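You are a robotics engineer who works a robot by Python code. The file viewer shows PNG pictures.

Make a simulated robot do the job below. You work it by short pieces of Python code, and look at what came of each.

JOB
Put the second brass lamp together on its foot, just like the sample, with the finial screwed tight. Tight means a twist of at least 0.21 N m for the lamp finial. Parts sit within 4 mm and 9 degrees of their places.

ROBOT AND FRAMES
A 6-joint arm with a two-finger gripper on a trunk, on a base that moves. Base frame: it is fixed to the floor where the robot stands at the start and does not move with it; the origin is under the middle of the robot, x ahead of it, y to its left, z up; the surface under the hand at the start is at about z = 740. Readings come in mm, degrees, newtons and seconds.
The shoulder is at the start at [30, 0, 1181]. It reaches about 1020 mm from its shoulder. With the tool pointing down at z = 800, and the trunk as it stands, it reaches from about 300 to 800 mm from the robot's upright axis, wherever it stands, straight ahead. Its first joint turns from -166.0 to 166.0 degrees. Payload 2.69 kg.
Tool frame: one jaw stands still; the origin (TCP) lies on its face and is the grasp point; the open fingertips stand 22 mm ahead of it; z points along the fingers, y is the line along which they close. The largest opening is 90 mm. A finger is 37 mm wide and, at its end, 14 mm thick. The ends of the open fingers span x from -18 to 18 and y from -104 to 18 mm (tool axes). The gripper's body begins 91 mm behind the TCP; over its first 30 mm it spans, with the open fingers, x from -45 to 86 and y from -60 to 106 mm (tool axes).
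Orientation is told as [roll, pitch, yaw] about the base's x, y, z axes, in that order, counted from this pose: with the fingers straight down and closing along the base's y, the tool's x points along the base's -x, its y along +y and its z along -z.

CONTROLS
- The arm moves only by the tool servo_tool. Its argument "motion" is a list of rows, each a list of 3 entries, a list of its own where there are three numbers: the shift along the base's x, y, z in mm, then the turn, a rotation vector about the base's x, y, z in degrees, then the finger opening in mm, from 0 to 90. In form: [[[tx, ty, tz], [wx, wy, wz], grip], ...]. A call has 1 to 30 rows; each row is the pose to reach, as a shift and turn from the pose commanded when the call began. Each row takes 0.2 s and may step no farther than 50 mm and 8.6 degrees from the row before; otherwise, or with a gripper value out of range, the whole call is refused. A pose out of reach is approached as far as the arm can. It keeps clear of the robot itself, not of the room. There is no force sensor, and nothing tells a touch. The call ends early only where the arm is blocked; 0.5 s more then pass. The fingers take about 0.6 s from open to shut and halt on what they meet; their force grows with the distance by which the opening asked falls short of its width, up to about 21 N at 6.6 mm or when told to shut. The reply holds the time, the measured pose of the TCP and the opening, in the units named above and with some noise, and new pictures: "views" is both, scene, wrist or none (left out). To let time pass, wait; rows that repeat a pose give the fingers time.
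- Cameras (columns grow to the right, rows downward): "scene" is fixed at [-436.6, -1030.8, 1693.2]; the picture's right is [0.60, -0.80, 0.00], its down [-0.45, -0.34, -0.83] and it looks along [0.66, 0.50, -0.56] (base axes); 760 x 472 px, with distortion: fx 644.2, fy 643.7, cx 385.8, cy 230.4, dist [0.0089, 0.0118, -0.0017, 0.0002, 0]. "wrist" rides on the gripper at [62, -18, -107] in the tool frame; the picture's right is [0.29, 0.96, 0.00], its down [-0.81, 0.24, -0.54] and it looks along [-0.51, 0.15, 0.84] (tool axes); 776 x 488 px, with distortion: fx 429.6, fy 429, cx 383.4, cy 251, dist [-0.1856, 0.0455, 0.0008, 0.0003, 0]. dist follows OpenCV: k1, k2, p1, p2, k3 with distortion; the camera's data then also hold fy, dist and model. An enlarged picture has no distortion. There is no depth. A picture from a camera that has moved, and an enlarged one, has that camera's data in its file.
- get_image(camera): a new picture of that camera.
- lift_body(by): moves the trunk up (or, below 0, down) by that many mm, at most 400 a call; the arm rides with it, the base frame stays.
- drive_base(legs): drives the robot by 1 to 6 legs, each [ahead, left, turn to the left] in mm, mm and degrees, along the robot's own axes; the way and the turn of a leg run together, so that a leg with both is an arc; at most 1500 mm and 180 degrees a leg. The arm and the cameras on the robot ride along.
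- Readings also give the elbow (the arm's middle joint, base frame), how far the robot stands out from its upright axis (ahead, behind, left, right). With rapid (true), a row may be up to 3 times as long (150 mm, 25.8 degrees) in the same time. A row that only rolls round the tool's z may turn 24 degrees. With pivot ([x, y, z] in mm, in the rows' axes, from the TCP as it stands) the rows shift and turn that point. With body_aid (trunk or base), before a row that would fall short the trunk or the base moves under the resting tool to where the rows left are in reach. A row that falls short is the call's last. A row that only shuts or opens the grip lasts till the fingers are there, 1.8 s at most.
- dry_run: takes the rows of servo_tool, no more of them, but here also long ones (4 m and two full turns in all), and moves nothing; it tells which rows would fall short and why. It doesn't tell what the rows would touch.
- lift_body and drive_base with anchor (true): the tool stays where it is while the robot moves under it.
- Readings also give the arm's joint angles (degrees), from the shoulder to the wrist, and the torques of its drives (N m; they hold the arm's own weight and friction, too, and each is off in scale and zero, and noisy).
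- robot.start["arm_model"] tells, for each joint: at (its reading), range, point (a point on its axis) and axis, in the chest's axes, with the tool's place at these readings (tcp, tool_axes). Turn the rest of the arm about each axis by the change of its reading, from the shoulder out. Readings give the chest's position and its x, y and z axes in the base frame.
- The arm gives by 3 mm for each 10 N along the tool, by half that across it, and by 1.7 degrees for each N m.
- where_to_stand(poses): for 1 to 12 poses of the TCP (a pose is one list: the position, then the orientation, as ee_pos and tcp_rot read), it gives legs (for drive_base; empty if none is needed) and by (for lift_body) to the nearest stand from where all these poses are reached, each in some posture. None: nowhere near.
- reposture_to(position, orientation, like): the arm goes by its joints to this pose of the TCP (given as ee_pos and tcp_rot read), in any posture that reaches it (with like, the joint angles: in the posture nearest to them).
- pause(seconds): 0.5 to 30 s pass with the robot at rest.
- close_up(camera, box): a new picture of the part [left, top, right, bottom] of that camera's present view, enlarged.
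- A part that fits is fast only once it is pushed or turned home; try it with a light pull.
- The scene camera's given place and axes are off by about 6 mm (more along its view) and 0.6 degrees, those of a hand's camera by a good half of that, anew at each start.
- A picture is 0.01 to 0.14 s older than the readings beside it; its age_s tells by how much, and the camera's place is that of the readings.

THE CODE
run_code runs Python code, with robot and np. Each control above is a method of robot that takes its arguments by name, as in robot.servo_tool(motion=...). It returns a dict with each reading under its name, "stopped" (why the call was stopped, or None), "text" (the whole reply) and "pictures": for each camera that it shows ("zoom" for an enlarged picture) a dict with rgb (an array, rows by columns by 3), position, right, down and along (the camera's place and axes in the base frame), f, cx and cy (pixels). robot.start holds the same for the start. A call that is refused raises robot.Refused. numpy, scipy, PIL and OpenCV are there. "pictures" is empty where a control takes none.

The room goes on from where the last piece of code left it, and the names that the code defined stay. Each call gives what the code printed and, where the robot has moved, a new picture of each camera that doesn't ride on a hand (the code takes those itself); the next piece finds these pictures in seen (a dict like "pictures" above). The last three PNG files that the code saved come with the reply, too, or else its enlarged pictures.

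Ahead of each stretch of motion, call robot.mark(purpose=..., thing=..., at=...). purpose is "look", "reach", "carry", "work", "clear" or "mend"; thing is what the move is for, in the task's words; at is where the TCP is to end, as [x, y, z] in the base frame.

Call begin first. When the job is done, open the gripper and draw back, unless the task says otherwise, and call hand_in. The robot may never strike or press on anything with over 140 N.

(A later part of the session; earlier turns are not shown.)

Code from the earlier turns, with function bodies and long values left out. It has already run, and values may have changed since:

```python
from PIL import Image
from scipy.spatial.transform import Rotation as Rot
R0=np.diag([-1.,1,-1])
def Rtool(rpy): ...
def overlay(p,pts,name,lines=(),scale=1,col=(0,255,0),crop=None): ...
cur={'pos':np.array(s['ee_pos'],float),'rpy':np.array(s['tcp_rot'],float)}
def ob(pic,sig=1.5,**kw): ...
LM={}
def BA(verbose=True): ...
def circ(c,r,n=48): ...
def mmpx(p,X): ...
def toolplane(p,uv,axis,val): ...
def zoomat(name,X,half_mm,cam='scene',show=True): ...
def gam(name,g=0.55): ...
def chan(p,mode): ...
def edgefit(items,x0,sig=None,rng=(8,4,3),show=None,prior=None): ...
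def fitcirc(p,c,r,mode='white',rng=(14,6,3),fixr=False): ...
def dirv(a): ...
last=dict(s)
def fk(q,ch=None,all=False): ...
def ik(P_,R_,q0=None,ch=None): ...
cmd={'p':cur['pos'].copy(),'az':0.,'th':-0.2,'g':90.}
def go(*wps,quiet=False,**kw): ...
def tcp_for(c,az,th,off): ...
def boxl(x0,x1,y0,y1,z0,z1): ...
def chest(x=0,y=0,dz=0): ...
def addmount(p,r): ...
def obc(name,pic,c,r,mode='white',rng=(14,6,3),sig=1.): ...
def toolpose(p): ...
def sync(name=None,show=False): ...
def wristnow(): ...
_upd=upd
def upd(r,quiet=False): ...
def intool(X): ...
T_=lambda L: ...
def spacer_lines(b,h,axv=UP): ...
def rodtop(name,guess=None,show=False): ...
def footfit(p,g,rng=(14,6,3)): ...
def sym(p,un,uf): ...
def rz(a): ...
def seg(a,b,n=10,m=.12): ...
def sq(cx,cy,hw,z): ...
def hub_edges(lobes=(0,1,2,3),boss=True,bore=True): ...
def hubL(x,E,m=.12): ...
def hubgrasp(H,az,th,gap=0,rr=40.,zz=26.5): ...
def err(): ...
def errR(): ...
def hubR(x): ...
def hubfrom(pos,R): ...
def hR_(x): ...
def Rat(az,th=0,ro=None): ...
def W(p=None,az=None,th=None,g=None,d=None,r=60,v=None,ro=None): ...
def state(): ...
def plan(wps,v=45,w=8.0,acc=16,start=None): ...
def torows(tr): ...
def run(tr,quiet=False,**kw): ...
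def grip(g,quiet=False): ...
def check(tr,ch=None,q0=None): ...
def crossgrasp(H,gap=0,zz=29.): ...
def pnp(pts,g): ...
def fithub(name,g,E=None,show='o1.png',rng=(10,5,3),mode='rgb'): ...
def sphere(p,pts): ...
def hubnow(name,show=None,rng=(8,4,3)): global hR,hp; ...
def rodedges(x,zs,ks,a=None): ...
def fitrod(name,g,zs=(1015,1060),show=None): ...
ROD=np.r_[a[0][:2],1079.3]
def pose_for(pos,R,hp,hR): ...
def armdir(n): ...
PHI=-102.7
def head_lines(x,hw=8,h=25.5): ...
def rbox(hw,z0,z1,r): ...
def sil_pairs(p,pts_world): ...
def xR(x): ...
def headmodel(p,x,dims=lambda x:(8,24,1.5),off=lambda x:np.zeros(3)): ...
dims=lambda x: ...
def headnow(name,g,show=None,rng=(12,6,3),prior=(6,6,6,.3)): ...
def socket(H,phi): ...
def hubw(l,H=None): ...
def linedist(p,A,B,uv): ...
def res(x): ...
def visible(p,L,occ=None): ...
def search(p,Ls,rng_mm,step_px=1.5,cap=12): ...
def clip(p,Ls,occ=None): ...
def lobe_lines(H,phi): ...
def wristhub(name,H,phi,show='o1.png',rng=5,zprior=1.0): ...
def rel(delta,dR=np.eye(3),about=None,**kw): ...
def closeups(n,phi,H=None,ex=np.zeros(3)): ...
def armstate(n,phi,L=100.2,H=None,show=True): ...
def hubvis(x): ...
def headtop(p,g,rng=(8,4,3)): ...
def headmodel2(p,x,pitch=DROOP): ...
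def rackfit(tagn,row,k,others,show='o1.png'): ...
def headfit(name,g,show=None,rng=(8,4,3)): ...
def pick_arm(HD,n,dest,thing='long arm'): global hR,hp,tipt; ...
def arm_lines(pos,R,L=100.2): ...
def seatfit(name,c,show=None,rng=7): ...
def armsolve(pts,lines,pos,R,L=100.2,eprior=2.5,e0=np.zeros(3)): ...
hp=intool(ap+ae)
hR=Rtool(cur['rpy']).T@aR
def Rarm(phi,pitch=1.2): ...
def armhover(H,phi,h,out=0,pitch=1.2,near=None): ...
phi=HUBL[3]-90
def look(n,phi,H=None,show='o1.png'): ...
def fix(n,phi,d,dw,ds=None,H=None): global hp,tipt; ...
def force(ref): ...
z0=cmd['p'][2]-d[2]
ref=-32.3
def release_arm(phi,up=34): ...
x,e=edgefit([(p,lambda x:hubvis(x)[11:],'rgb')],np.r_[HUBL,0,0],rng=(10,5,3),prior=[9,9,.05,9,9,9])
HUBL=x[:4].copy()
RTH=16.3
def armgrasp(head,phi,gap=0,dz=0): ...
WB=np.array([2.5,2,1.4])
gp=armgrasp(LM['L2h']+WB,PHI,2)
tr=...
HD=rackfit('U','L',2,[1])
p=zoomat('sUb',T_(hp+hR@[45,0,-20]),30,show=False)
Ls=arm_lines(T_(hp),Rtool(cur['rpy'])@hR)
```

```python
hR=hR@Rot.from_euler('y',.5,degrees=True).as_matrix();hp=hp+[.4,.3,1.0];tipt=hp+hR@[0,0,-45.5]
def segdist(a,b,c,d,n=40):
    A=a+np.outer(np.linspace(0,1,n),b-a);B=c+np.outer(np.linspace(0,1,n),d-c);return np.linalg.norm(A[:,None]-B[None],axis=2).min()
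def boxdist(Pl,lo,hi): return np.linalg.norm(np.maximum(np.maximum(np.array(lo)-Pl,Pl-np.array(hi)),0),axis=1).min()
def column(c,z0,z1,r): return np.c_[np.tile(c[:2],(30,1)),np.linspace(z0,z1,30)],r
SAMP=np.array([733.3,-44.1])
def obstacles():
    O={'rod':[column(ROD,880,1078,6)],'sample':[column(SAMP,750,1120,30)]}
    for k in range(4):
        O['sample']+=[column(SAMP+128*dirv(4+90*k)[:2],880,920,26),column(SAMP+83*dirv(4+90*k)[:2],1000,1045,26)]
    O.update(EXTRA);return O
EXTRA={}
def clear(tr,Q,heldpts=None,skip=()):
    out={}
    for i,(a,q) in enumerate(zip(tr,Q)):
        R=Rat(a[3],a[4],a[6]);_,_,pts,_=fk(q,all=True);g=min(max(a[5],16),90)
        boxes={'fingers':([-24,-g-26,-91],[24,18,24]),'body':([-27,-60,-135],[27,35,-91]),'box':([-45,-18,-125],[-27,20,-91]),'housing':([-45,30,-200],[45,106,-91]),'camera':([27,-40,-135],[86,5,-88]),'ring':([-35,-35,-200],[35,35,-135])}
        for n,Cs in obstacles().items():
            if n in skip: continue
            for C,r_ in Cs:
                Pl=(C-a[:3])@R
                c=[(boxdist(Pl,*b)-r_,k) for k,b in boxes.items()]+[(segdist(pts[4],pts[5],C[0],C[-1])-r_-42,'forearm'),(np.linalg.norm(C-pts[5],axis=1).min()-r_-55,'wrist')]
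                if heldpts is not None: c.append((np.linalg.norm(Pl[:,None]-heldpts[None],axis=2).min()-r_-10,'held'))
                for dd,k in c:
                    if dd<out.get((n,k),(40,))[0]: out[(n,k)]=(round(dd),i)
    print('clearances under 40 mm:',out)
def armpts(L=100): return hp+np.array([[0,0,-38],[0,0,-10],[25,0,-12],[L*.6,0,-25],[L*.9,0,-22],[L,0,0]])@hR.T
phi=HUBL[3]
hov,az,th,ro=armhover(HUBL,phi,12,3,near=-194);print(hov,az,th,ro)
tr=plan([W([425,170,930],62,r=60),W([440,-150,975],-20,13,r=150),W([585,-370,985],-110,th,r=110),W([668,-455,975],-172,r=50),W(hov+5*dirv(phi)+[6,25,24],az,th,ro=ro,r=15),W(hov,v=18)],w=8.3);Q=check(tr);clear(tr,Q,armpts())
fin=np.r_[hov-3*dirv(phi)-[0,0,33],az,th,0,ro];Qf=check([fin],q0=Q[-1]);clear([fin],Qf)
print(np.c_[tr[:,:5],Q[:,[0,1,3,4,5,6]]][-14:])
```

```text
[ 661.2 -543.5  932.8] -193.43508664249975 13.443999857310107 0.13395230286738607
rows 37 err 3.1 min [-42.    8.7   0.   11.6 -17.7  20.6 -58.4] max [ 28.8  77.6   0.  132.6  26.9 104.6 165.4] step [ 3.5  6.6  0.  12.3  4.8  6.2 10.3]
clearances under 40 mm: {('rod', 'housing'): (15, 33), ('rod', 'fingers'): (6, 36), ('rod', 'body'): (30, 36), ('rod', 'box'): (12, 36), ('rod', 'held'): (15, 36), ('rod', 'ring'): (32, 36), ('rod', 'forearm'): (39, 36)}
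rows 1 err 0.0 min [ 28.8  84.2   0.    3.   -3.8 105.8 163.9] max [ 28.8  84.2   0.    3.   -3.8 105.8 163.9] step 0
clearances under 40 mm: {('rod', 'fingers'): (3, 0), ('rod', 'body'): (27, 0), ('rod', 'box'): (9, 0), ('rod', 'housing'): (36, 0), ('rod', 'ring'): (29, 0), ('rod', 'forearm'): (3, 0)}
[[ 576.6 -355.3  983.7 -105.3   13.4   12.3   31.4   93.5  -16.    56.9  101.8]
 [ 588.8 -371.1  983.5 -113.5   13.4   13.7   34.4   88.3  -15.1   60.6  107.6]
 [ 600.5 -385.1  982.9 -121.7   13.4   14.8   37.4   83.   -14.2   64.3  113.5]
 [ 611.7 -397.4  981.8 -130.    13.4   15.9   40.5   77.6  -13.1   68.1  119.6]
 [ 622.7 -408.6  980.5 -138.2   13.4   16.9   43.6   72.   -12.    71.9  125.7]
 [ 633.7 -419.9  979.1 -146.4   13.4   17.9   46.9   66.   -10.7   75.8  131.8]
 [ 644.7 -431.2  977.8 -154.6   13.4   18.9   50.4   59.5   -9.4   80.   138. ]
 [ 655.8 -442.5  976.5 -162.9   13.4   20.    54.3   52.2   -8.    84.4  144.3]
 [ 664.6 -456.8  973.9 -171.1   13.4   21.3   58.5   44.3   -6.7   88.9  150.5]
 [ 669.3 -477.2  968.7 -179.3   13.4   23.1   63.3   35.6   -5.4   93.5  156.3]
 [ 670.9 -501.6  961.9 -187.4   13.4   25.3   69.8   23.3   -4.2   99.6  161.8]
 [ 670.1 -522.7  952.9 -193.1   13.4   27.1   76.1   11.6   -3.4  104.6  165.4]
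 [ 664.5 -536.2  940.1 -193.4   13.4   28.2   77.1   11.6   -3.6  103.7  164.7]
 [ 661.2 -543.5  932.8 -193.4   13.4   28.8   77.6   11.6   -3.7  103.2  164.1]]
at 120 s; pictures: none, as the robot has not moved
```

```python
c0=np.array(last['chest position']);A0=np.array(last['chest axes']).T
for pitch in (1.2,0.):
  hov,az,th,ro=armhover(HUBL,phi,12,3,pitch,near=-194)
  for fx,dz in [(0,110),(0,160),(15,110),(40,160),(60,160)]:
    ch=(c0+[fx,0,dz],A0);o=[]
    for Pp in (hov+[10,20,24],hov,hov-3*dirv(phi)-[0,0,36]):
        q,e=ik(Pp,Rat(az,th,ro),[28,60,0,50,-3,85,164],ch);pts=fk(q,ch,True)[2];o.append((round(q[3]),round(q[6]),round(e,1),round(segdist(pts[4],pts[5],ROD-[0,0,50],ROD))))
    print(pitch,fx,dz,o)
```

```text
1.2 0 110 [(20, 166, 0.0, 129), (19, 165, 0.0, 103), (21, 165, 0.0, 73)]
1.2 0 160 [(17, 167, 0.0, 132), (12, 165, 0.8, 103), (12, 165, 1.4, 71)]
1.2 15 110 [(34, 166, 0.0, 137), (34, 165, 0.0, 112), (35, 165, 0.0, 82)]
1.2 40 160 [(47, 166, 0.0, 145), (45, 165, 0.0, 121), (45, 165, 0.0, 91)]
1.2 60 160 [(54, 166, 0.0, 147), (53, 164, 0.0, 124), (52, 164, 0.0, 95)]
0.0 0 110 [(28, 167, 0.0, 133), (27, 165, 0.0, 108), (28, 165, 0.0, 77)]
0.0 0 160 [(27, 167, 0.0, 136), (24, 165, 0.0, 110), (23, 165, 0.0, 77)]
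0.0 15 110 [(38, 166, 0.0, 138), (38, 165, 0.0, 113), (39, 165, 0.0, 82)]
0.0 40 160 [(49, 166, 0.0, 144), (48, 165, 0.0, 120), (47, 165, 0.0, 90)]
0.0 60 160 [(57, 166, 0.0, 145), (55, 164, 0.0, 122), (55, 164, 0.0, 93)]
at 120 s; pictures: none, as the robot has not moved
```

```python
def body(lift=None,legs=None):
    e0=err();h0=last['robot x, y, heading'][2];r0=errR()[2]
    r=robot.lift_body(by=lift) if lift is not None else robot.drive_base(legs=legs)
    _upd(r,True);sync();cmd['p']=cur['pos']-e0;cmd['az']+=errR()[2]-r0
    print(r['stopped'],cur['pos'],errR(),r['robot x, y, heading'],r['chest position'],r['joint angles'])
body(lift=135);body(legs=[[25,0,0]])
hov,az,th,ro=armhover(HUBL,phi,12,3,.6,near=-194);print(hov,az,th,ro)
tr=plan([W([450,-150,985],-10,13,r=200),W([585,-370,985],-110,th,r=110),W([668,-455,975],-172,r=50),W(hov+5*dirv(phi)+[6,25,24],az,th,ro=ro,r=15),W(hov,v=18)],w=8.3);Q=check(tr);clear(tr,Q,armpts())
fin=np.r_[hov-3*dirv(phi)-[0,0,36],az,th,0,ro];Qf=check([fin],q0=Q[-1]);clear([fin],Qf)
print(robot.dry_run(motion=torows(tr[np.r_[np.arange(1,len(tr)-1,2),len(tr)-1]]))['text'])
```

```text
None [429.3 236.8 968.9] [0.  0.2 0.5] [2.6, -178.9, -0.3] [2.3, -179.3, 1205.6] [-42.4, 39.2, 0.0, 108.9, 28.3, 20.7, -61.2]
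None [454.8 234.1 968.2] [0.1 0.4 0.5] [26.4, -180.0, -0.0] [28.3, -179.2, 1206.4] [-42.4, 39.2, 0.0, 108.9, 28.2, 20.8, -61.2]
[ 660.8 -543.4  932.9] -193.43651547118066 12.844018889527547 0.13894029432508087
rows 37 err 0.0 min [-41.9  24.8   0.   41.1 -39.3   4.1 -59.3] max [ 29.5  73.5   0.  137.6  28.1  78.4 166.1] step [ 3.6  3.5  0.   6.2 15.3  3.8 19.6]
clearances under 40 mm: {('rod', 'housing'): (14, 33), ('rod', 'fingers'): (5, 36), ('rod', 'body'): (28, 36), ('rod', 'box'): (10, 36), ('rod', 'ring'): (30, 36), ('rod', 'held'): (15, 36)}
rows 1 err 0.0 min [ 29.6  76.2   0.   41.1  -3.8  75.  165. ] max [ 29.6  76.2   0.   41.1  -3.8  75.  165. ] step 0
clearances under 40 mm: {('rod', 'fingers'): (2, 0), ('rod', 'body'): (25, 0), ('rod', 'box'): (7, 0), ('rod', 'housing'): (36, 0), ('rod', 'ring'): (27, 0), ('rod', 'forearm'): (40, 0)}
would fall short: row 18, 19 (row 18: joint 6 at its end (1 is at the shoulder); short by 4.0 mm and 26.0 degrees; another posture of the arm reaches the last pose; with body_aid the robot looks for a place from which the rows are in reach)
at 123 s; pictures: scene
```

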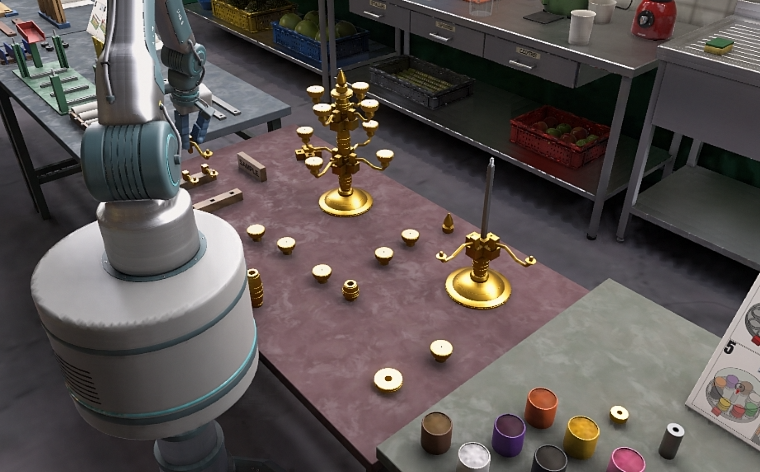

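```python
tr=plan([W([465,-150,1030],-10,4,r=200),W([585,-370,1005],-110,11,r=110),W([668,-455,980],-172,th,r=50),W(hov+5*dirv(phi)+[6,25,24],az,th,ro=ro,r=15),W(hov,v=18)],w=8.3);Q=check(tr);clear(tr,Q,armpts())
ii=np.r_[np.arange(1,len(tr)-8,2),np.arange(len(tr)-8,len(tr))];print(len(ii))
print(robot.dry_run(motion=torows(tr[ii]))['text']);print(np.c_[tr[ii,:5],Q[ii][:,[0,1,3,4,5,6]]]);print(last['text'])
```

```text
rows 37 err 0.0 min [-41.9  21.8   0.   41.1 -16.1  15.5 -58.5] max [ 29.5  73.5   0.  130.5  27.2  78.4 166.1] step [ 3.9  3.6  0.   6.2  5.2  3.9 10.2]
clearances under 40 mm: {('rod', 'housing'): (14, 33), ('rod', 'fingers'): (5, 36), ('rod', 'body'): (28, 36), ('rod', 'box'): (10, 36), ('rod', 'held'): (15, 36), ('rod', 'ring'): (30, 36)}
22
would fall short: row 20, 21, 22 (row 20: joint 6 at its end (1 is at the shoulder); short by 2.0 mm and 25.0 degrees; another posture of the arm reaches the last pose; with body_aid the robot looks for a place from which the rows are in reach)
[[ 455.4  204.9  972.    70.7   15.4  -40.8   37.3  112.5   25.1   18.4  -53.2]
 [ 457.2  137.   983.1   55.3   13.2  -36.4   32.4  119.8   16.1   15.8  -34.1]
 [ 459.1   66.3  994.7   39.2   10.9  -30.7   28.1  125.4    6.3   15.7  -14.6]
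 [ 461.1   -4.3 1006.2   23.1    8.7  -23.6   24.6  129.     0.1   17.7    0.2]
 [ 465.8  -69.7 1015.3    6.9    6.9  -15.8   22.4  130.5   -2.8   20.2   11.2]
 [ 474.4 -127.5 1021.    -9.3    6.    -8.3   21.8  130.    -4.4   22.6   21.4]
 [ 486.9 -177.4 1023.2  -25.5    5.7   -1.9   22.5  128.    -6.1   24.5   32.7]
 [ 503.3 -219.5 1021.9  -41.8    6.3    2.8   24.5  124.8   -8.7   26.2   46.4]
 [ 522.6 -255.6 1018.   -58.     7.4    6.1   27.3  120.5  -12.1   28.2   62.1]
 [ 542.  -291.2 1014.   -74.2    8.5    9.    30.5  115.2  -14.7   31.5   77.3]
 [ 561.5 -326.9 1009.9  -90.4    9.6   11.8   34.3  108.7  -16.    36.1   91.3]
 [ 581.4 -359.7 1005.3 -106.6   10.6   14.2   38.6  101.1  -15.9   41.8  104.3]
 [ 602.3 -387.1  999.7 -122.9   11.4   16.2   43.5   92.4  -14.5   48.3  116.6]
 [ 624.  -409.9  993.3 -139.1   11.9   17.9   48.8   82.8  -12.3   55.3  128.6]
 [ 645.7 -432.2  986.7 -155.3   12.3   19.8   54.5   72.    -9.6   62.7  140.5]
 [ 656.6 -443.3  983.4 -163.5   12.6   20.7   57.7   66.    -8.2   66.6  146.5]
 [ 665.  -457.9  978.7 -171.6   12.8   22.    61.    60.    -6.8   70.2  152.3]
 [ 669.2 -478.3  971.6 -179.7   12.8   23.9   64.3   54.1   -5.5   73.3  157.7]
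 [ 670.6 -502.3  963.  -187.7   12.8   26.1   68.    47.9   -4.2   76.3  162.9]
 [ 669.5 -523.1  952.7 -193.1   12.8   27.9   71.2   42.8   -3.4   78.4  166.1]
 [ 664.  -536.3  940.  -193.4   12.8   28.9   72.7   41.7   -3.6   78.   165.4]
 [ 660.8 -543.4  932.9 -193.4   12.8   29.5   73.5   41.1   -3.7   77.8  164.9]]
time_s: 123.1
ee_pos: [455.5, 236.6, 967.8]
tcp_rot: [0.3, -16.3, 77.8]
gripper_width: 15.3
joint angles: [-42.4, 39.2, 0.0, 108.9, 28.2, 20.8, -61.2]
joint torques: [-0.42, -25.33, 1.26, -5.84, 0.19, -0.44, 0.03]
elbow: [268.1, 13.5, 1495.5]
trunk travel left (down, up): [-275.0, 265.0]
robot x, y, heading: [26.4, -180.0, -0.0]
stands out: [487.0, 270.0, 465.0, 270.0]
chest position: [28.3, -179.2, 1206.4]
chest axes: [[1.0, -0.0033, -0.003], [0.0033, 1.0, -0.0021], [0.003, 0.0021, 1.0]]
at 123 s; pictures: scene
```

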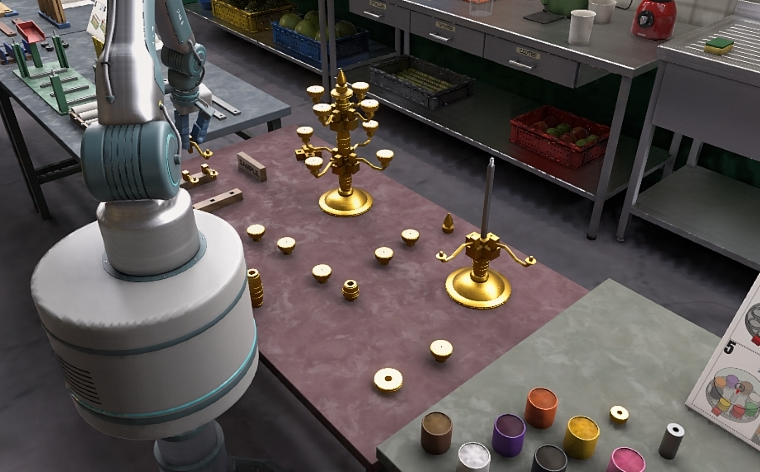

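```python
base=tr[ii][:19]
for extra in ([-1,-2,-3,-4,-5,-6,-7,-8,-10,-12],):
    rows=np.vstack([base]+[base[-1]+np.r_[0,0,0,e,0,0,0] for e in extra]);print(robot.dry_run(motion=torows(rows))['text']);print(check(rows)[-10:,6])
print(np.array([r[1] for r in torows(tr[ii])])[-6:])
rows=np.vstack([base[:17],tr[-1]]);print(robot.dry_run(motion=torows(rows))['text'])
print(robot.where_to_stand(poses=[list(hov)+list(Rot.from_matrix(Rat(az,th,ro)@R0).as_euler('xyz',degrees=True))]))
```

```text
would fall short: row 24, 25, 26, 27, 28, 29 (row 24: joint 6 at its end (1 is at the shoulder); short by 2.0 mm and 24.0 degrees; another posture of the arm reaches the last pose; with body_aid the robot looks for a place from which the rows are in reach)
rows 29 err 0.0 min [-40.8  21.8   0.   46.7 -16.   15.7 -53.2] max [ 26.9  68.5   0.  130.5  25.1  77.5 173.2] step [ 7.8  5.8  0.  10.8  9.8  7.4 19.5]
[163.8 164.6 165.5 166.3 167.2 168.  168.9 169.8 171.5 173.2]
[[   6.8    6.3 -248.8]
 [   7.8    6.1 -256.9]
 [   9.1    5.9 -264.9]
 [  -3.3   -1.9   89.4]
 [  -3.3   -1.9   89.1]
 [  -3.3   -1.9   89.1]]
would fall short: row 18 (row 18: joint 6 at its end (1 is at the shoulder); short by 8.0 mm and 26.0 degrees; another posture of the arm reaches the last pose; with body_aid the robot looks for a place from which the rows are in reach)
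{'stopped': None, 'text': 'legs: [[75.0, -75.0, 0.0]]\nby: 0.0', 'legs': [[75.0, -75.0, 0.0]], 'by': 0.0, 'pictures': {}}
at 123 s; pictures: scene
```

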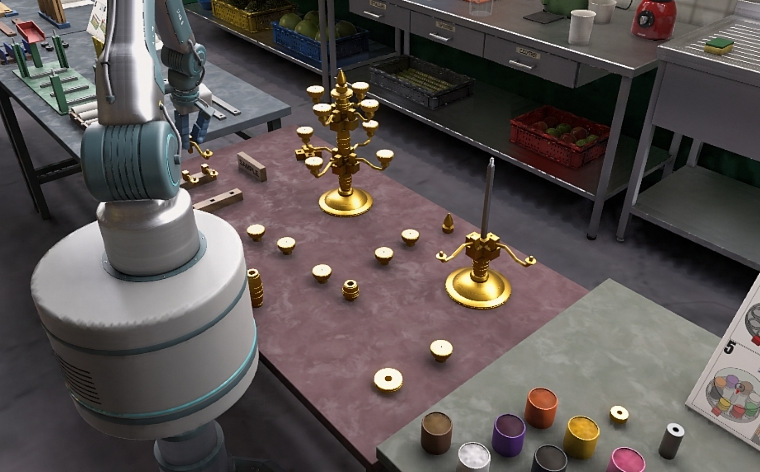

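```python
def torows(tr):
    Rc=Rat(cmd['az'],cmd['th']);rows=[];pv=np.zeros(3)
    for a in tr:
        wv=Rot.from_matrix(Rat(a[3],a[4],a[6])@Rc.T).as_rotvec(degrees=True);nn=np.linalg.norm(wv)
        if nn>1e-3:
            alt=wv-wv/nn*360
            if np.linalg.norm(alt-pv)<np.linalg.norm(wv-pv): wv=alt
        pv=wv;rows.append([np.round(a[:3]-cmd['p'],3).tolist(),np.round(wv,4).tolist(),float(np.clip(round(a[5],2),0,90))])
    return rows
t=robot.dry_run(motion=torows(np.vstack([tr[ii],fin])))['text'];print(t);assert t.startswith('every')
def go2(*wps,split=None,**kw):
    tr=plan(wps,**kw)
    if len(tr)<=30: return run(tr)
    # too long for one call: ease to a short stop on the way
    k=split or len(wps)//2;go(*wps[:k],quiet=True,**kw);return go(*wps[k:],**kw)
go(W([465,-150,1030],-10,4,r=200),W([585,-370,1005],-110,11),w=8.3)
go(W([668,-455,980],-172,th,r=50),W(hov+5*dirv(phi)+[6,25,24],az,th,ro=ro,r=15),W(hov,v=18),w=8.)
d=look('Ua',phi)
```

```text
every row is in reach
t 129.6 pos [ 584.1 -368.  1007.1] err [-0.9  2.   2.1] [-0.24, -0.18, 0.64] g 15.3 q [14.5, 38.5, 0.0, 100.6, -16.6, 42.6, 107.2] tq [-0.56, -26.13, 0.98, -6.86, -0.43, -0.04, 0.13] 
t 133.0 pos [ 661.9 -544.   932.5] err [ 1.2 -0.6 -0.3] [-0.2, 0.09, 0.63] g 15.3 q [29.3, 71.8, 0.0, 43.9, -4.2, 76.5, 164.8] tq [-0.12, -35.69, 0.86, -8.24, -0.26, 0.16, 0.06] 
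wrist hub shift [0.54, 3.29, -0.93, 0.01] 0.47 9.8
tip-socket [ 3.4 -4.9 12.6] radial/tangential [ 4.4 -3.9 12.6] arm turn [-0.2  0.6  0.6] rod in tool [-62.1 -13.3 -85.5]
at 133 s; pictures: scene, o1.png, o2.png, o3.png
```

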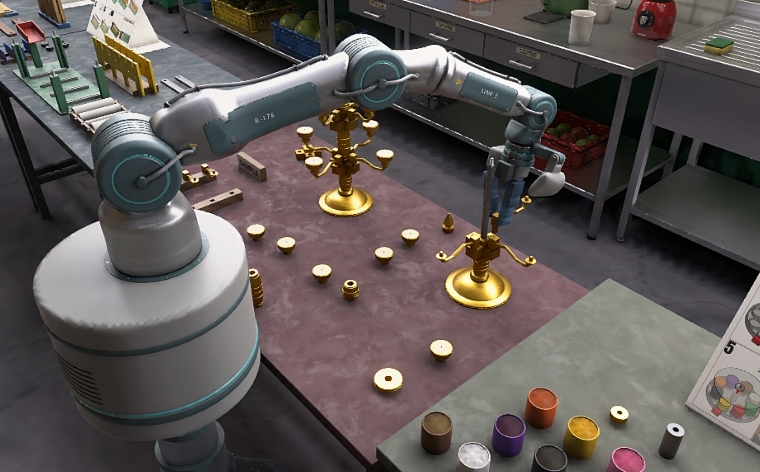

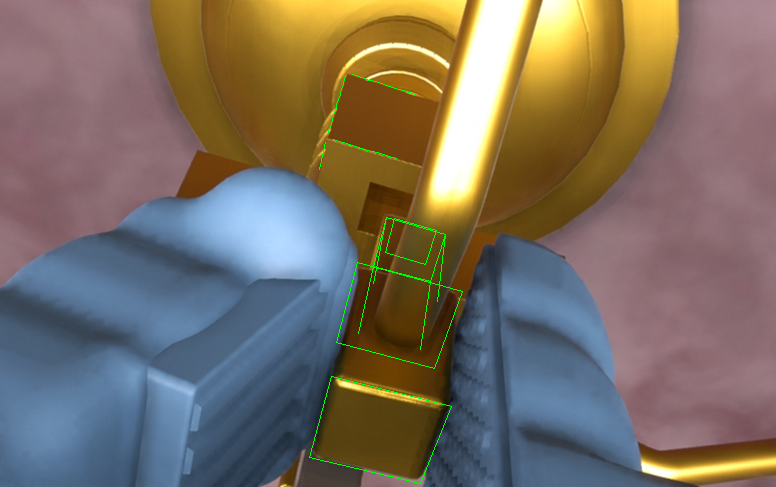

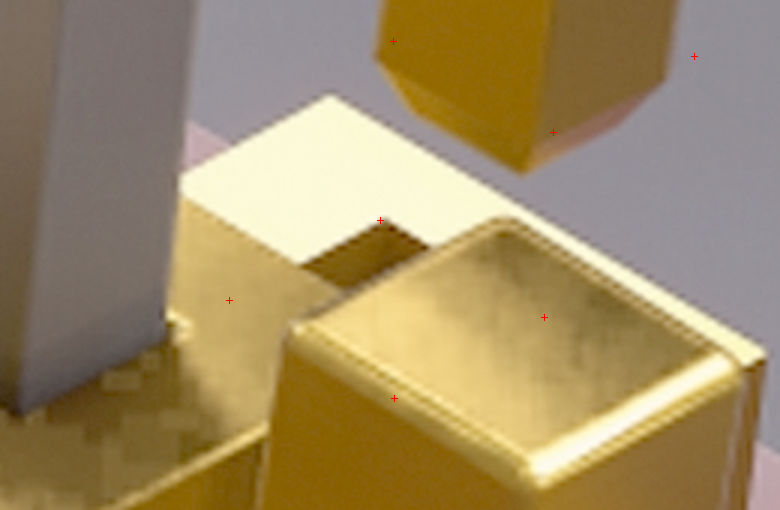

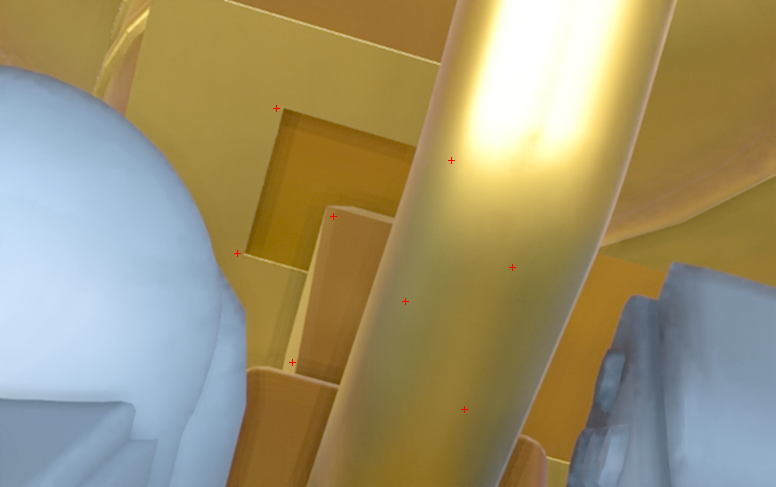

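```python
d=fix('Ua',phi,d,(-15,-11),(-26,22))
go(W(d=[-d[0],-d[1],-4],az=cmd['az']-.5,r=2),W(d=[0,0,4+3-d[2]]),v=4);d=look('Ub',phi,show=None)
```

```text
corr [-0.4  1.  -1.4] -> radial/tangential/height [ 3.9 -3.1 11.2]
t 134.0 pos [ 657.4 -539.8  926.1] err [-0.4 -0.4  1.4] [-0.2, 0.33, 0.73] g 15.3 q [29.1, 71.3, 0.0, 46.1, -4.1, 75.0, 165.5] tq [-0.29, -35.62, 1.08, -8.23, -0.19, 0.24, -0.04] 
wrist hub shift [0.46, 4.75, -0.49, -0.04] 0.78 7.0
tip-socket [-1.6 -1.2  4.3] radial/tangential [-1.3 -1.5  4.3] arm turn [-0.3  0.9  0.2] rod in tool [-57.8 -11.3 -86.7]
at 134 s; pictures: scene, o2.png, o3.png
```

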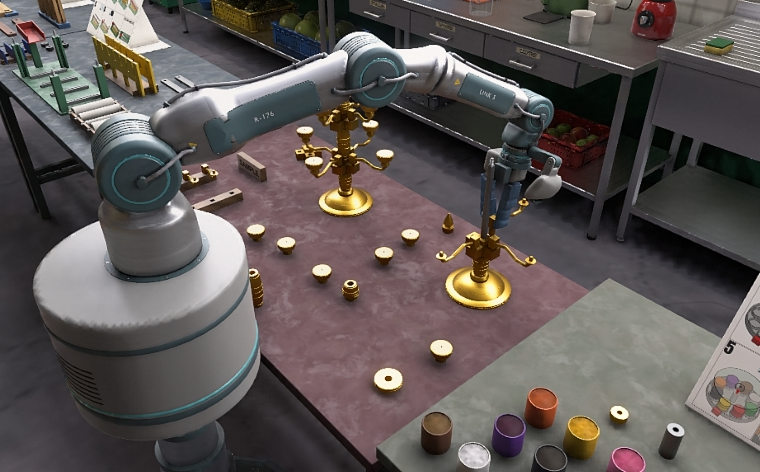

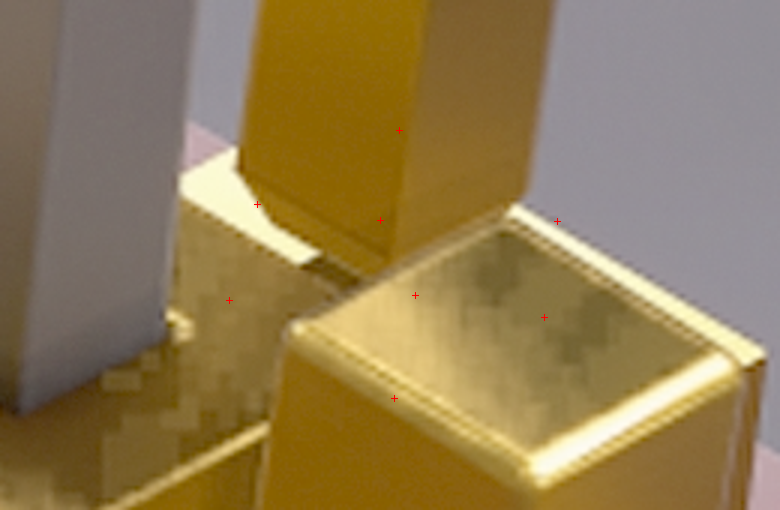

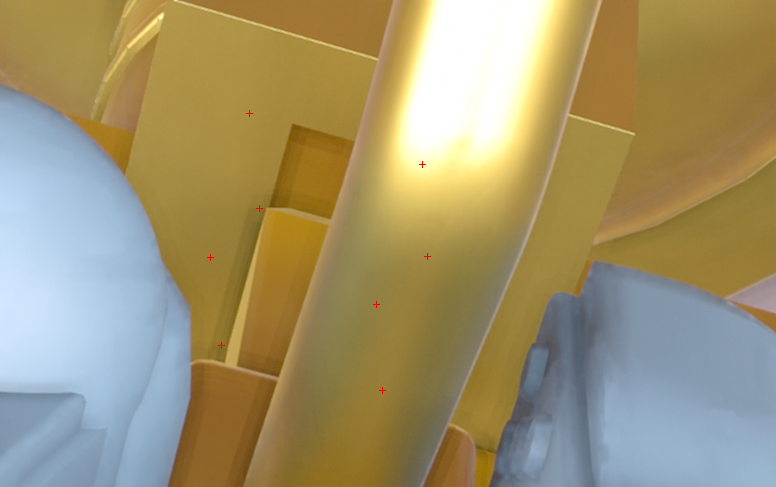

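```python
d=fix('Ub',phi,d,(-36,-11),(-29,-33))
```

```text
corr [0.9 2.1 0.5] -> radial/tangential/height [-0.9  0.8  4.8]
at 134 s; pictures: none, as the robot has not moved
```

```python
def insert(d,n,phi,H=None,thing='long arm',k=.6):
    H=HUBL if H is None else H;ref=last['joint torques'][1];z0=cmd['p'][2]-d[2]
    go(W(d=[-k*d[0],-k*d[1],-max(d[2]-1.2,.5)],r=1),W(d=[0,0,-7.2]),v=3.5);f=force(ref);print('force',f);assert f<4.5
    robot.mark(purpose='work',thing=thing,at=(cur['pos']+[0,0,-15]).tolist())
    go(W(d=[0,0,z0-26-cmd['p'][2]]),v=4.5);print('force',force(ref),'depth',z0-cmd['p'][2]);zoomat('w'+n,socket(H,phi)+[0,0,8],25,'wrist')
insert(d,'Uc',phi)
```

```text
t 135.2 pos [ 659.1 -539.7  915.9] err [0.9 0.3 2. ] [-0.19, 0.34, 0.7] g 15.3 q [29.1, 72.6, 0.0, 45.0, -4.2, 74.8, 165.6] tq [-0.98, -34.68, 1.06, -7.47, 0.26, 0.09, 0.09] 
force 1.3560744800281217
t 136.5 pos [ 659.  -539.8  899.2] err [0.9 0.2 5.4] [-0.14, 0.23, 0.7] g 15.3 q [29.1, 74.2, 0.0, 44.3, -4.0, 73.8, 165.5] tq [0.8, -27.26, 0.96, -5.91, 0.07, -0.39, 0.09] 
force 12.054340630720372 depth 26.0
at 137 s; pictures: scene, wUc.png
```

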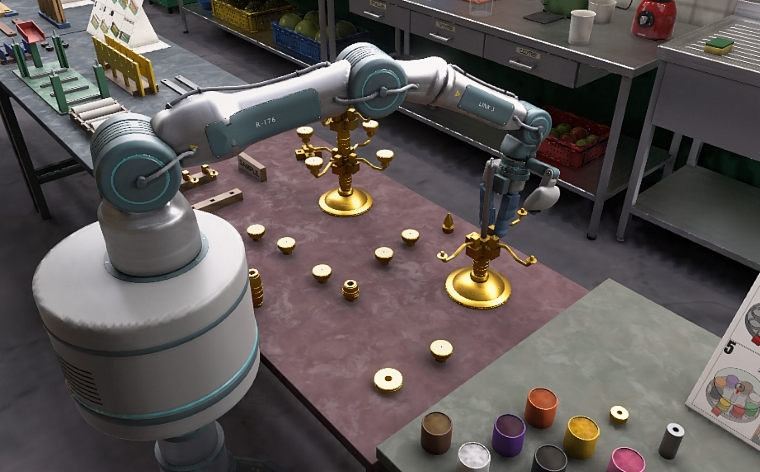

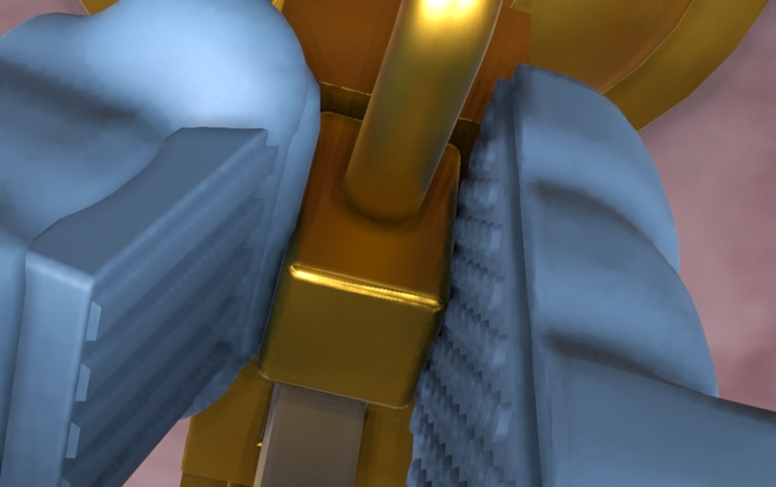

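```python
def release_arm(phi,up=34,out=22,thing='long arm'):
    robot.mark(purpose='clear',thing=thing,at=(cur['pos']+(out+8)*dirv(phi)+[0,0,60]).tolist())
    a=state();a[2]=cur['pos'][2]-1.5;b=a.copy();b[5]=28;run([a,b,b],True);Rt_=Rat(cmd['az'],cmd['th']);zt=Rt_[:,2]
    return [W(d=2*Rt_[:,1]-3*zt,r=2,v=6),W(d=-up*zt,r=10,v=16),W(d=out*dirv(phi)+[0,0,25],v=22,r=15)]
gp=armgrasp(LM['L1h']+WB,PHI,2)
wp=release_arm(phi,out=3)
tr1=plan(wp+[W([668,-455,985],-172,10,ro=0,r=50),W([585,-370,1005],-110,9)],w=8.);Q=check(tr1);clear(tr1,Q)
tr2=plan([W([465,-150,1030],-10,4,r=200),W([385,150,930],66,12,r=100),W(gp+[-8,-22,75],PHI+180,RTH,r=40),W(gp+[-2,-9,45])],w=8.3,start=tr1[-1]);Q2=check(tr2,q0=Q[-1]);print(Q2[-6:])
print(ik(gp,Rat(PHI+180,RTH,0),Q2[-1]))
```

```text
rows 16 err 0.0 min [ 15.3  39.    0.   40.2 -13.5  42.6 104.6] max [ 29.3  74.6   0.   99.8  -3.7  79.5 165.8] step [2.5 5.  0.  8.9 1.2 5.  6. ]
clearances under 40 mm: {('rod', 'fingers'): (4, 0), ('rod', 'body'): (27, 0), ('rod', 'box'): (9, 0), ('rod', 'housing'): (12, 5), ('rod', 'ring'): (29, 0)}
rows 27 err 0.0 min [ -50.8   21.7    0.   100.8  -13.7    6.1 -131.6] max [ 15.   52.6   0.  134.1 105.7  41.9 103.1] step [ 4.2  4.6  0.   3.4 27.1  2.4 29.8]
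[[ -40.7   34.7    0.   128.4   28.8    6.9  -46.2]
 [ -44.2   38.4    0.   125.6   47.3    6.3  -69. ]
 [ -47.4   42.9    0.   122.5   74.5    6.1  -98.8]
 [ -49.9   47.5    0.   119.1   96.4    7.  -122.3]
 [ -50.6   51.     0.   116.2  103.8    7.3 -129.8]
 [ -50.8   52.6    0.   114.9  105.7    7.4 -131.6]]
(array([ -51.3,   59.1,    0. ,  110.6,  121.4,    8.2, -147. ]), 1.030861452590115e-09)
at 137 s; pictures: scene
```

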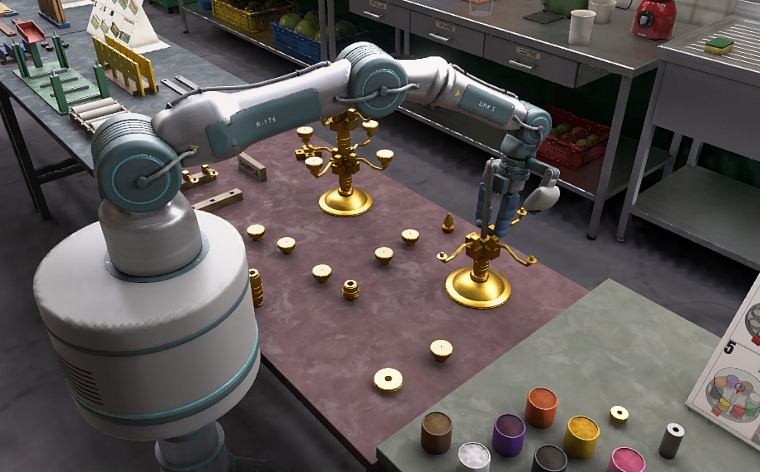

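```python
run(tr1)
robot.mark(purpose='reach',thing='long arm',at=gp.tolist())
body(legs=[[-26,0,0]])
tr2=plan([W([450,-150,1045],-10,4,r=200),W([385,150,1000],66,12,r=100),W(gp+[-2,-9,47+135],PHI+180,RTH)],w=8.3);Q2=check(tr2);clear(tr2,Q2)
run(tr2);print(last['robot x, y, heading'])
bx,by,_=last['robot x, y, heading'];print('edge distance',236.6-(bx*.9756-by*.2193));assert 236.6-(bx*.9756-by*.2193)>190
body(lift=-135);HD=rackfit('V','L',1,[])
```

```text
t 141.1 pos [ 584.4 -367.6 1005.8] err [-0.6  2.4  0.8] [-0.22, -0.17, 0.67] g 28.1 q [15.3, 38.4, 0.0, 100.6, -13.9, 42.1, 104.5] tq [0.59, -24.15, 1.13, -6.85, -0.16, 0.06, -0.03] 
None [ 556.6 -367.2 1006.1] [-0.3 -0.3  0.7] [-1.2, -178.0, -0.0] [2.5, -181.6, 1205.6] [15.3, 38.4, 0.0, 100.6, -13.9, 42.1, 104.5]
rows 26 err 0.0 min [-48.2  19.8   0.  100.8 -13.5  16.2 -56.7] max [ 15.2  38.4   0.  130.9  29.4  41.9 102.9] step [4.  2.9 0.  3.2 5.5 2.2 9.2]
clearances under 40 mm: {}
t 148.6 pos [369.9 243.2 974.1] err [3.3 1.9 0.2] [0.27, 0.08, 0.71] g 28.1 q [-47.7, 35.5, 0.0, 115.8, 31.2, 16.5, -59.5] tq [0.77, -22.79, 0.85, -5.42, 0.18, -0.41, 0.07] 
[-1.2, -178.0, -0.0]
edge distance 198.73532
None [369.4 241.8 838.9] [0.2 0.3 0.7] [-1.2, -178.0, -0.0] [0.5, -179.3, 1071.9] [-47.8, 35.6, 0.0, 115.9, 31.4, 16.3, -59.6]
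head [380.99, 255.83, 791.09, -102.41] 0.28 tool [-2.  -8.6 50.4]
at 151 s; pictures: scene, o1.png
```

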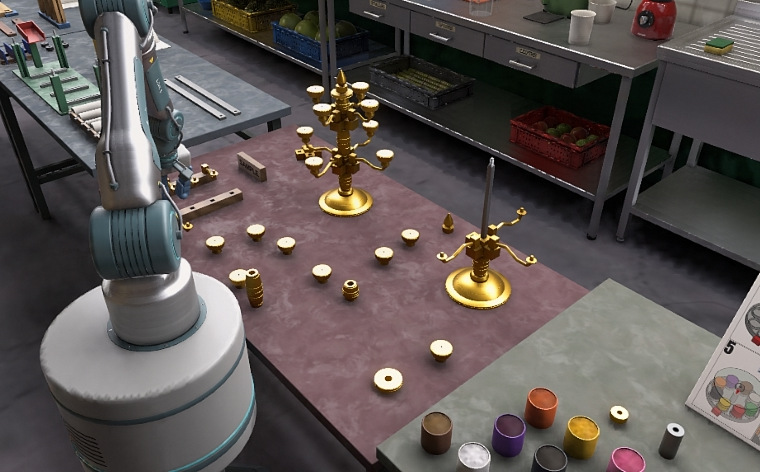

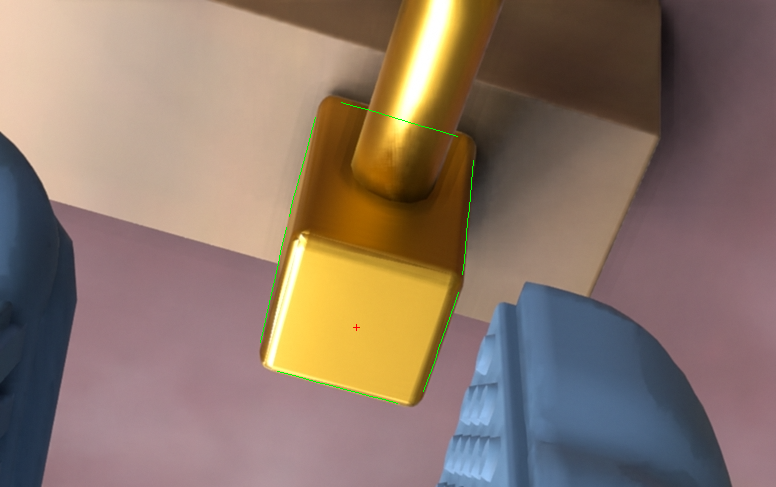

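```python
cmd['az']+=0.65
pick_arm(HD,'V',[641,-492,898])
p=zoomat('sVb',T_(hp+hR@[45,0,-20]),30,show=False);p['rgb']=((p['rgb']/255.)**.6*255).astype(np.uint8);Ls=arm_lines(T_(hp),Rtool(cur['rpy'])@hR);overlay(p,np.vstack([Ls[2][:4],T_(hp+hR@[100.2,0,10.4])]),'o3.png')
```

```text
t 152.3 pos [368.6 249.3 792.4] err [3.7 1.7 0.9] [0.12, 0.16, -0.07] g 28.1 q [-48.6, 41.7, 0.0, 114.5, 41.5, 12.2, -69.0] tq [-0.59, -24.26, 1.12, -5.2, -0.02, -0.35, 0.11] 
head [381.37, 256.3, 792.1, -102.4] 0.5 tool [ -9.2 -11.    2.9]
last shift [ 1.7  0.3 -0.5]
hp [-8.7 -9.4  2.3] tip [ 1.4 -9.5 46.7]
t 153.5 pos [371.  251.4 791.4] err [4.5 3.6 0.4] [0.05, 0.36, -0.18] g 15.0 q [-48.4, 41.9, 0.0, 114.1, 40.4, 12.6, -67.9] tq [-0.27, -24.11, 1.06, -5.17, 0.05, -0.4, 0.04] 
t 155.0 pos [370.3 250.6 833. ] err [4.1 4.1 0. ] [0.13, 0.26, -0.06] g 15.0 q [-48.3, 36.8, 0.0, 114.6, 30.3, 16.3, -57.6] tq [-0.38, -23.52, 0.89, -5.94, 0.06, -0.37, 0.06]
at 155 s; pictures: scene, o1.png, o2.png, o3.png
```

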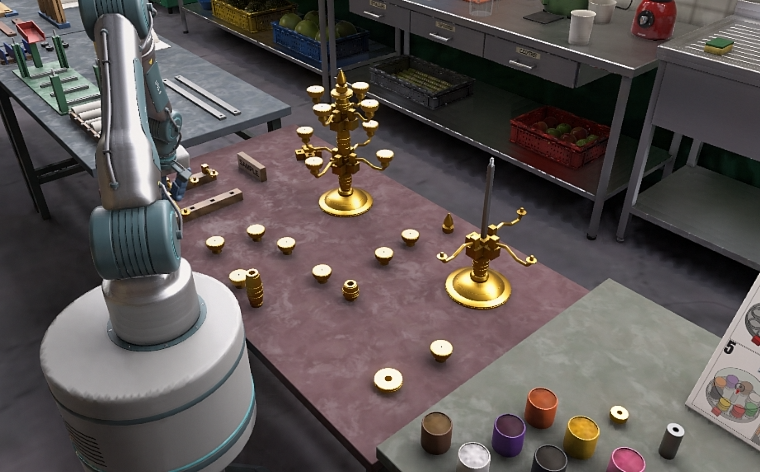

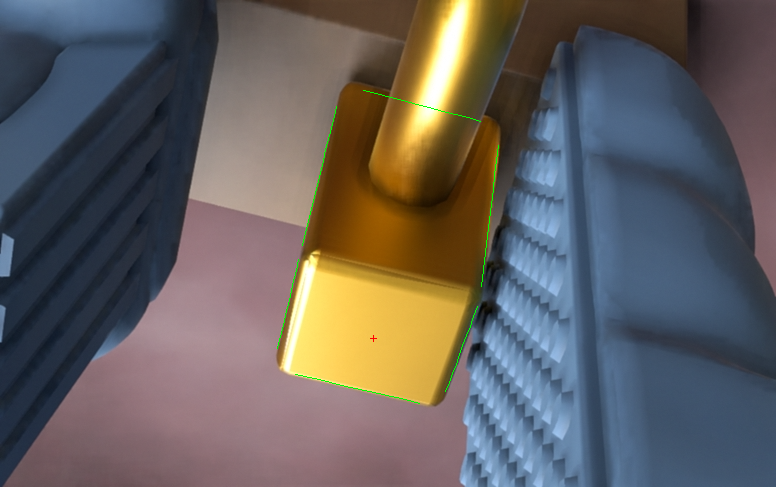

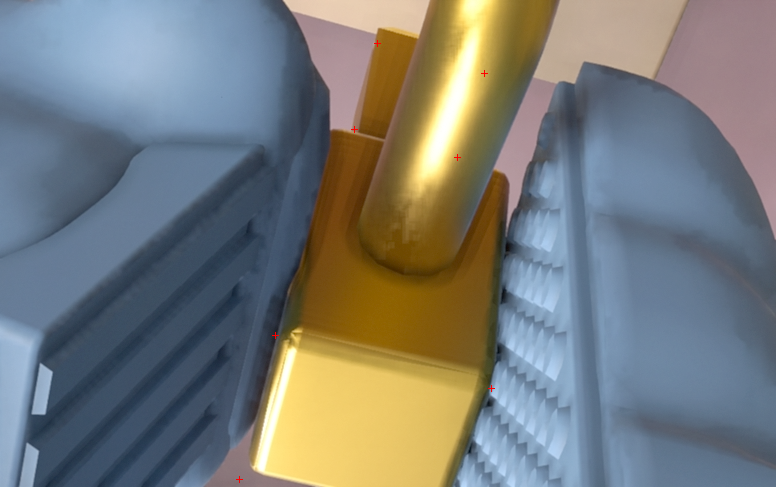

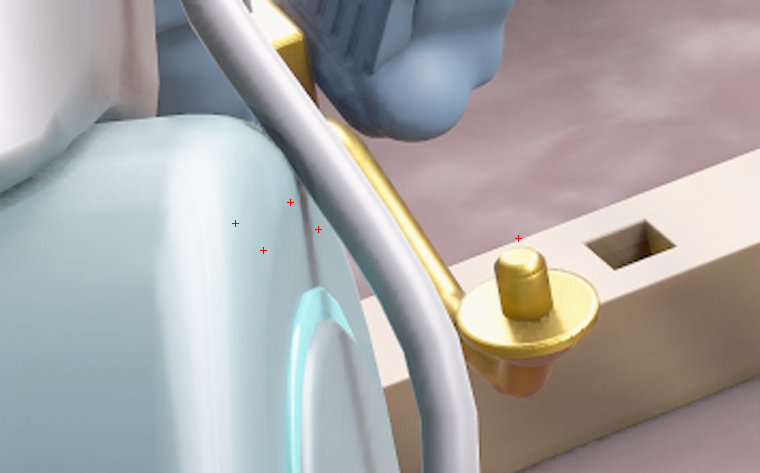

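```python
cmd['p']=cmd['p']+[3,3.5,0]
hR=hR@Rot.from_euler('y',-.8,degrees=True).as_matrix();hp=hp+[.3,.2,.6];tipt=hp+hR@[0,0,-45.5]
p=zoomat('sVh',HUBL[:3]+[0,0,30],36,show=False)
x,e=edgefit([(p,lambda x:hubvis(x)[11:],'rgb')],np.r_[HUBL,0,0],rng=(10,5,3),prior=[9,9,.05,9,9,9]);print('hub',np.round(x,2).tolist(),e);HUBL=x[:4].copy()
phi=HUBL[3]+90
hov,az,th,ro=armhover(HUBL,phi,13,3,.8,near=-104);print(hov,az,th,ro)
tr=plan([W([385,185,925],66,12,r=60),W([455,-150,985],-25,8,r=160),W(hov+45*dirv(phi)+[-15,0,35],az+5,th,ro=ro,r=45),W(hov,az,v=18)],w=8.3);Q=check(tr);clear(tr,Q,armpts())
assert len(tr)<=30
run(tr);d=look('Va',phi)
```

```text
hub [623.6, -524.84, 849.32, -12.8, 0.52, 0.72] 0.20015544467918553
[ 641.5 -487.7  932.6] -102.88545936782668 14.384549450580575 0.17932498668453573
rows 27 err 0.0 min [-47.9  11.    0.   71.1 -16.5  17.  -54.1] max [ 21.6  48.4   0.  128.5  27.2  59.2  89.5] step [4.  4.7 0.  7.9 6.9 4.4 9.4]
clearances under 40 mm: {('rod', 'fingers'): (5, 26), ('rod', 'box'): (13, 26), ('rod', 'held'): (14, 26), ('rod', 'body'): (30, 26), ('rod', 'housing'): (37, 26), ('rod', 'ring'): (33, 26)}
t 161.5 pos [ 640.  -486.6  932.3] err [-1.5  1.1 -0.3] [-0.44, 0.02, 0.0] g 15.0 q [21.4, 46.9, 0.0, 73.3, -17.3, 58.3, 90.3] tq [-0.21, -31.12, 1.03, -8.43, -0.6, -0.22, 0.13] 
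wrist hub shift [-1.41, 4.88, 1.58, 0.13] 0.43 8.7
tip-socket [ 0.5 -1.2 11.2] radial/tangential [-1.  -0.8 11.2] arm turn [-0.1  1.2  0. ] rod in tool [-60.4  -9.1 -87.1]
at 162 s; pictures: scene, o1.png, o2.png, o3.png
```

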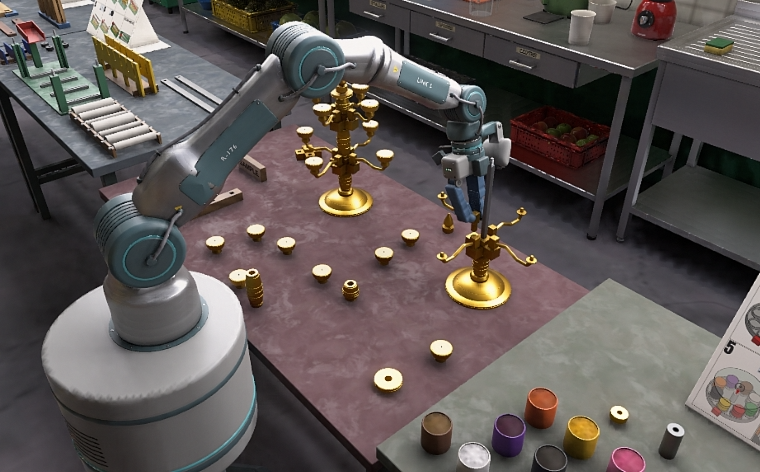

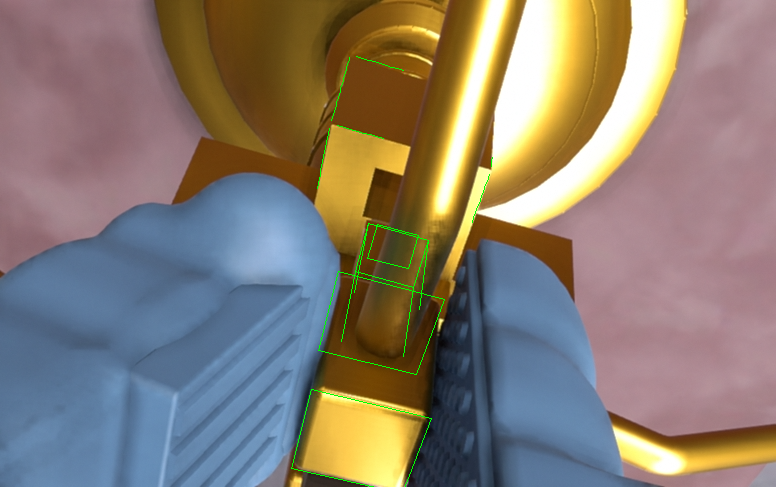

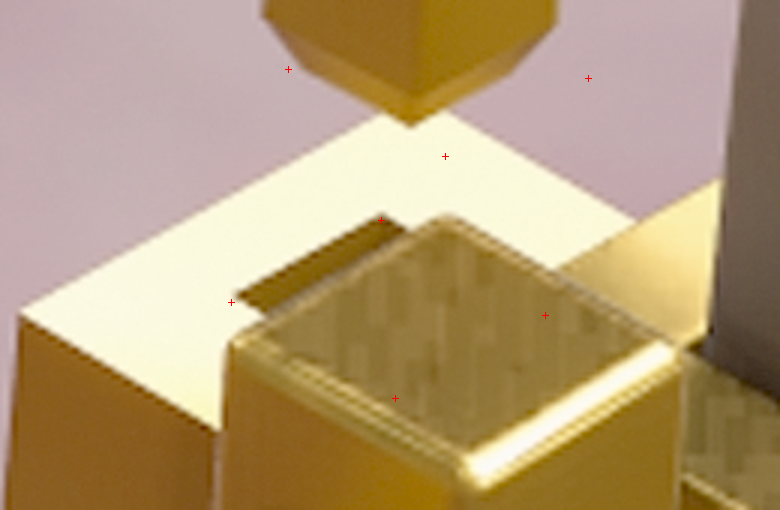

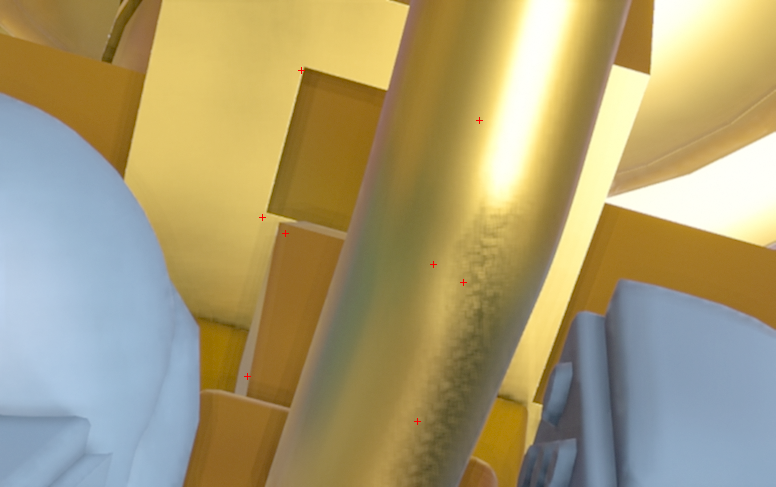

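```python
d=fix('Va',phi,d,(-10,-7),(-32,-47))
go(W(d=[-d[0],-d[1],-4],r=2),W(d=[0,0,4+3-d[2]]),v=4);d=look('Vb',phi,show=None)
```

```text
corr [-0.3  1.8  1.9] -> radial/tangential/height [ 0.7 -0.  13.1]
t 162.6 pos [ 641.6 -487.6  922.7] err [0.3 0.8 0.1] [-0.31, 0.07, 0.09] g 15.0 q [21.3, 47.7, 0.0, 73.2, -17.4, 57.5, 90.6] tq [-0.29, -31.0, 0.9, -8.16, -0.67, -0.23, 0.13] 
wrist hub shift [-2.0, 2.04, -2.01, 0.11] 0.46 7.9
tip-socket [2.4 2.6 7. ] radial/tangential [ 3.1 -1.8  7. ] arm turn [0.  1.1 0.1] rod in tool [-61.5 -11.  -83.1]
at 163 s; pictures: scene, o2.png, o3.png
```

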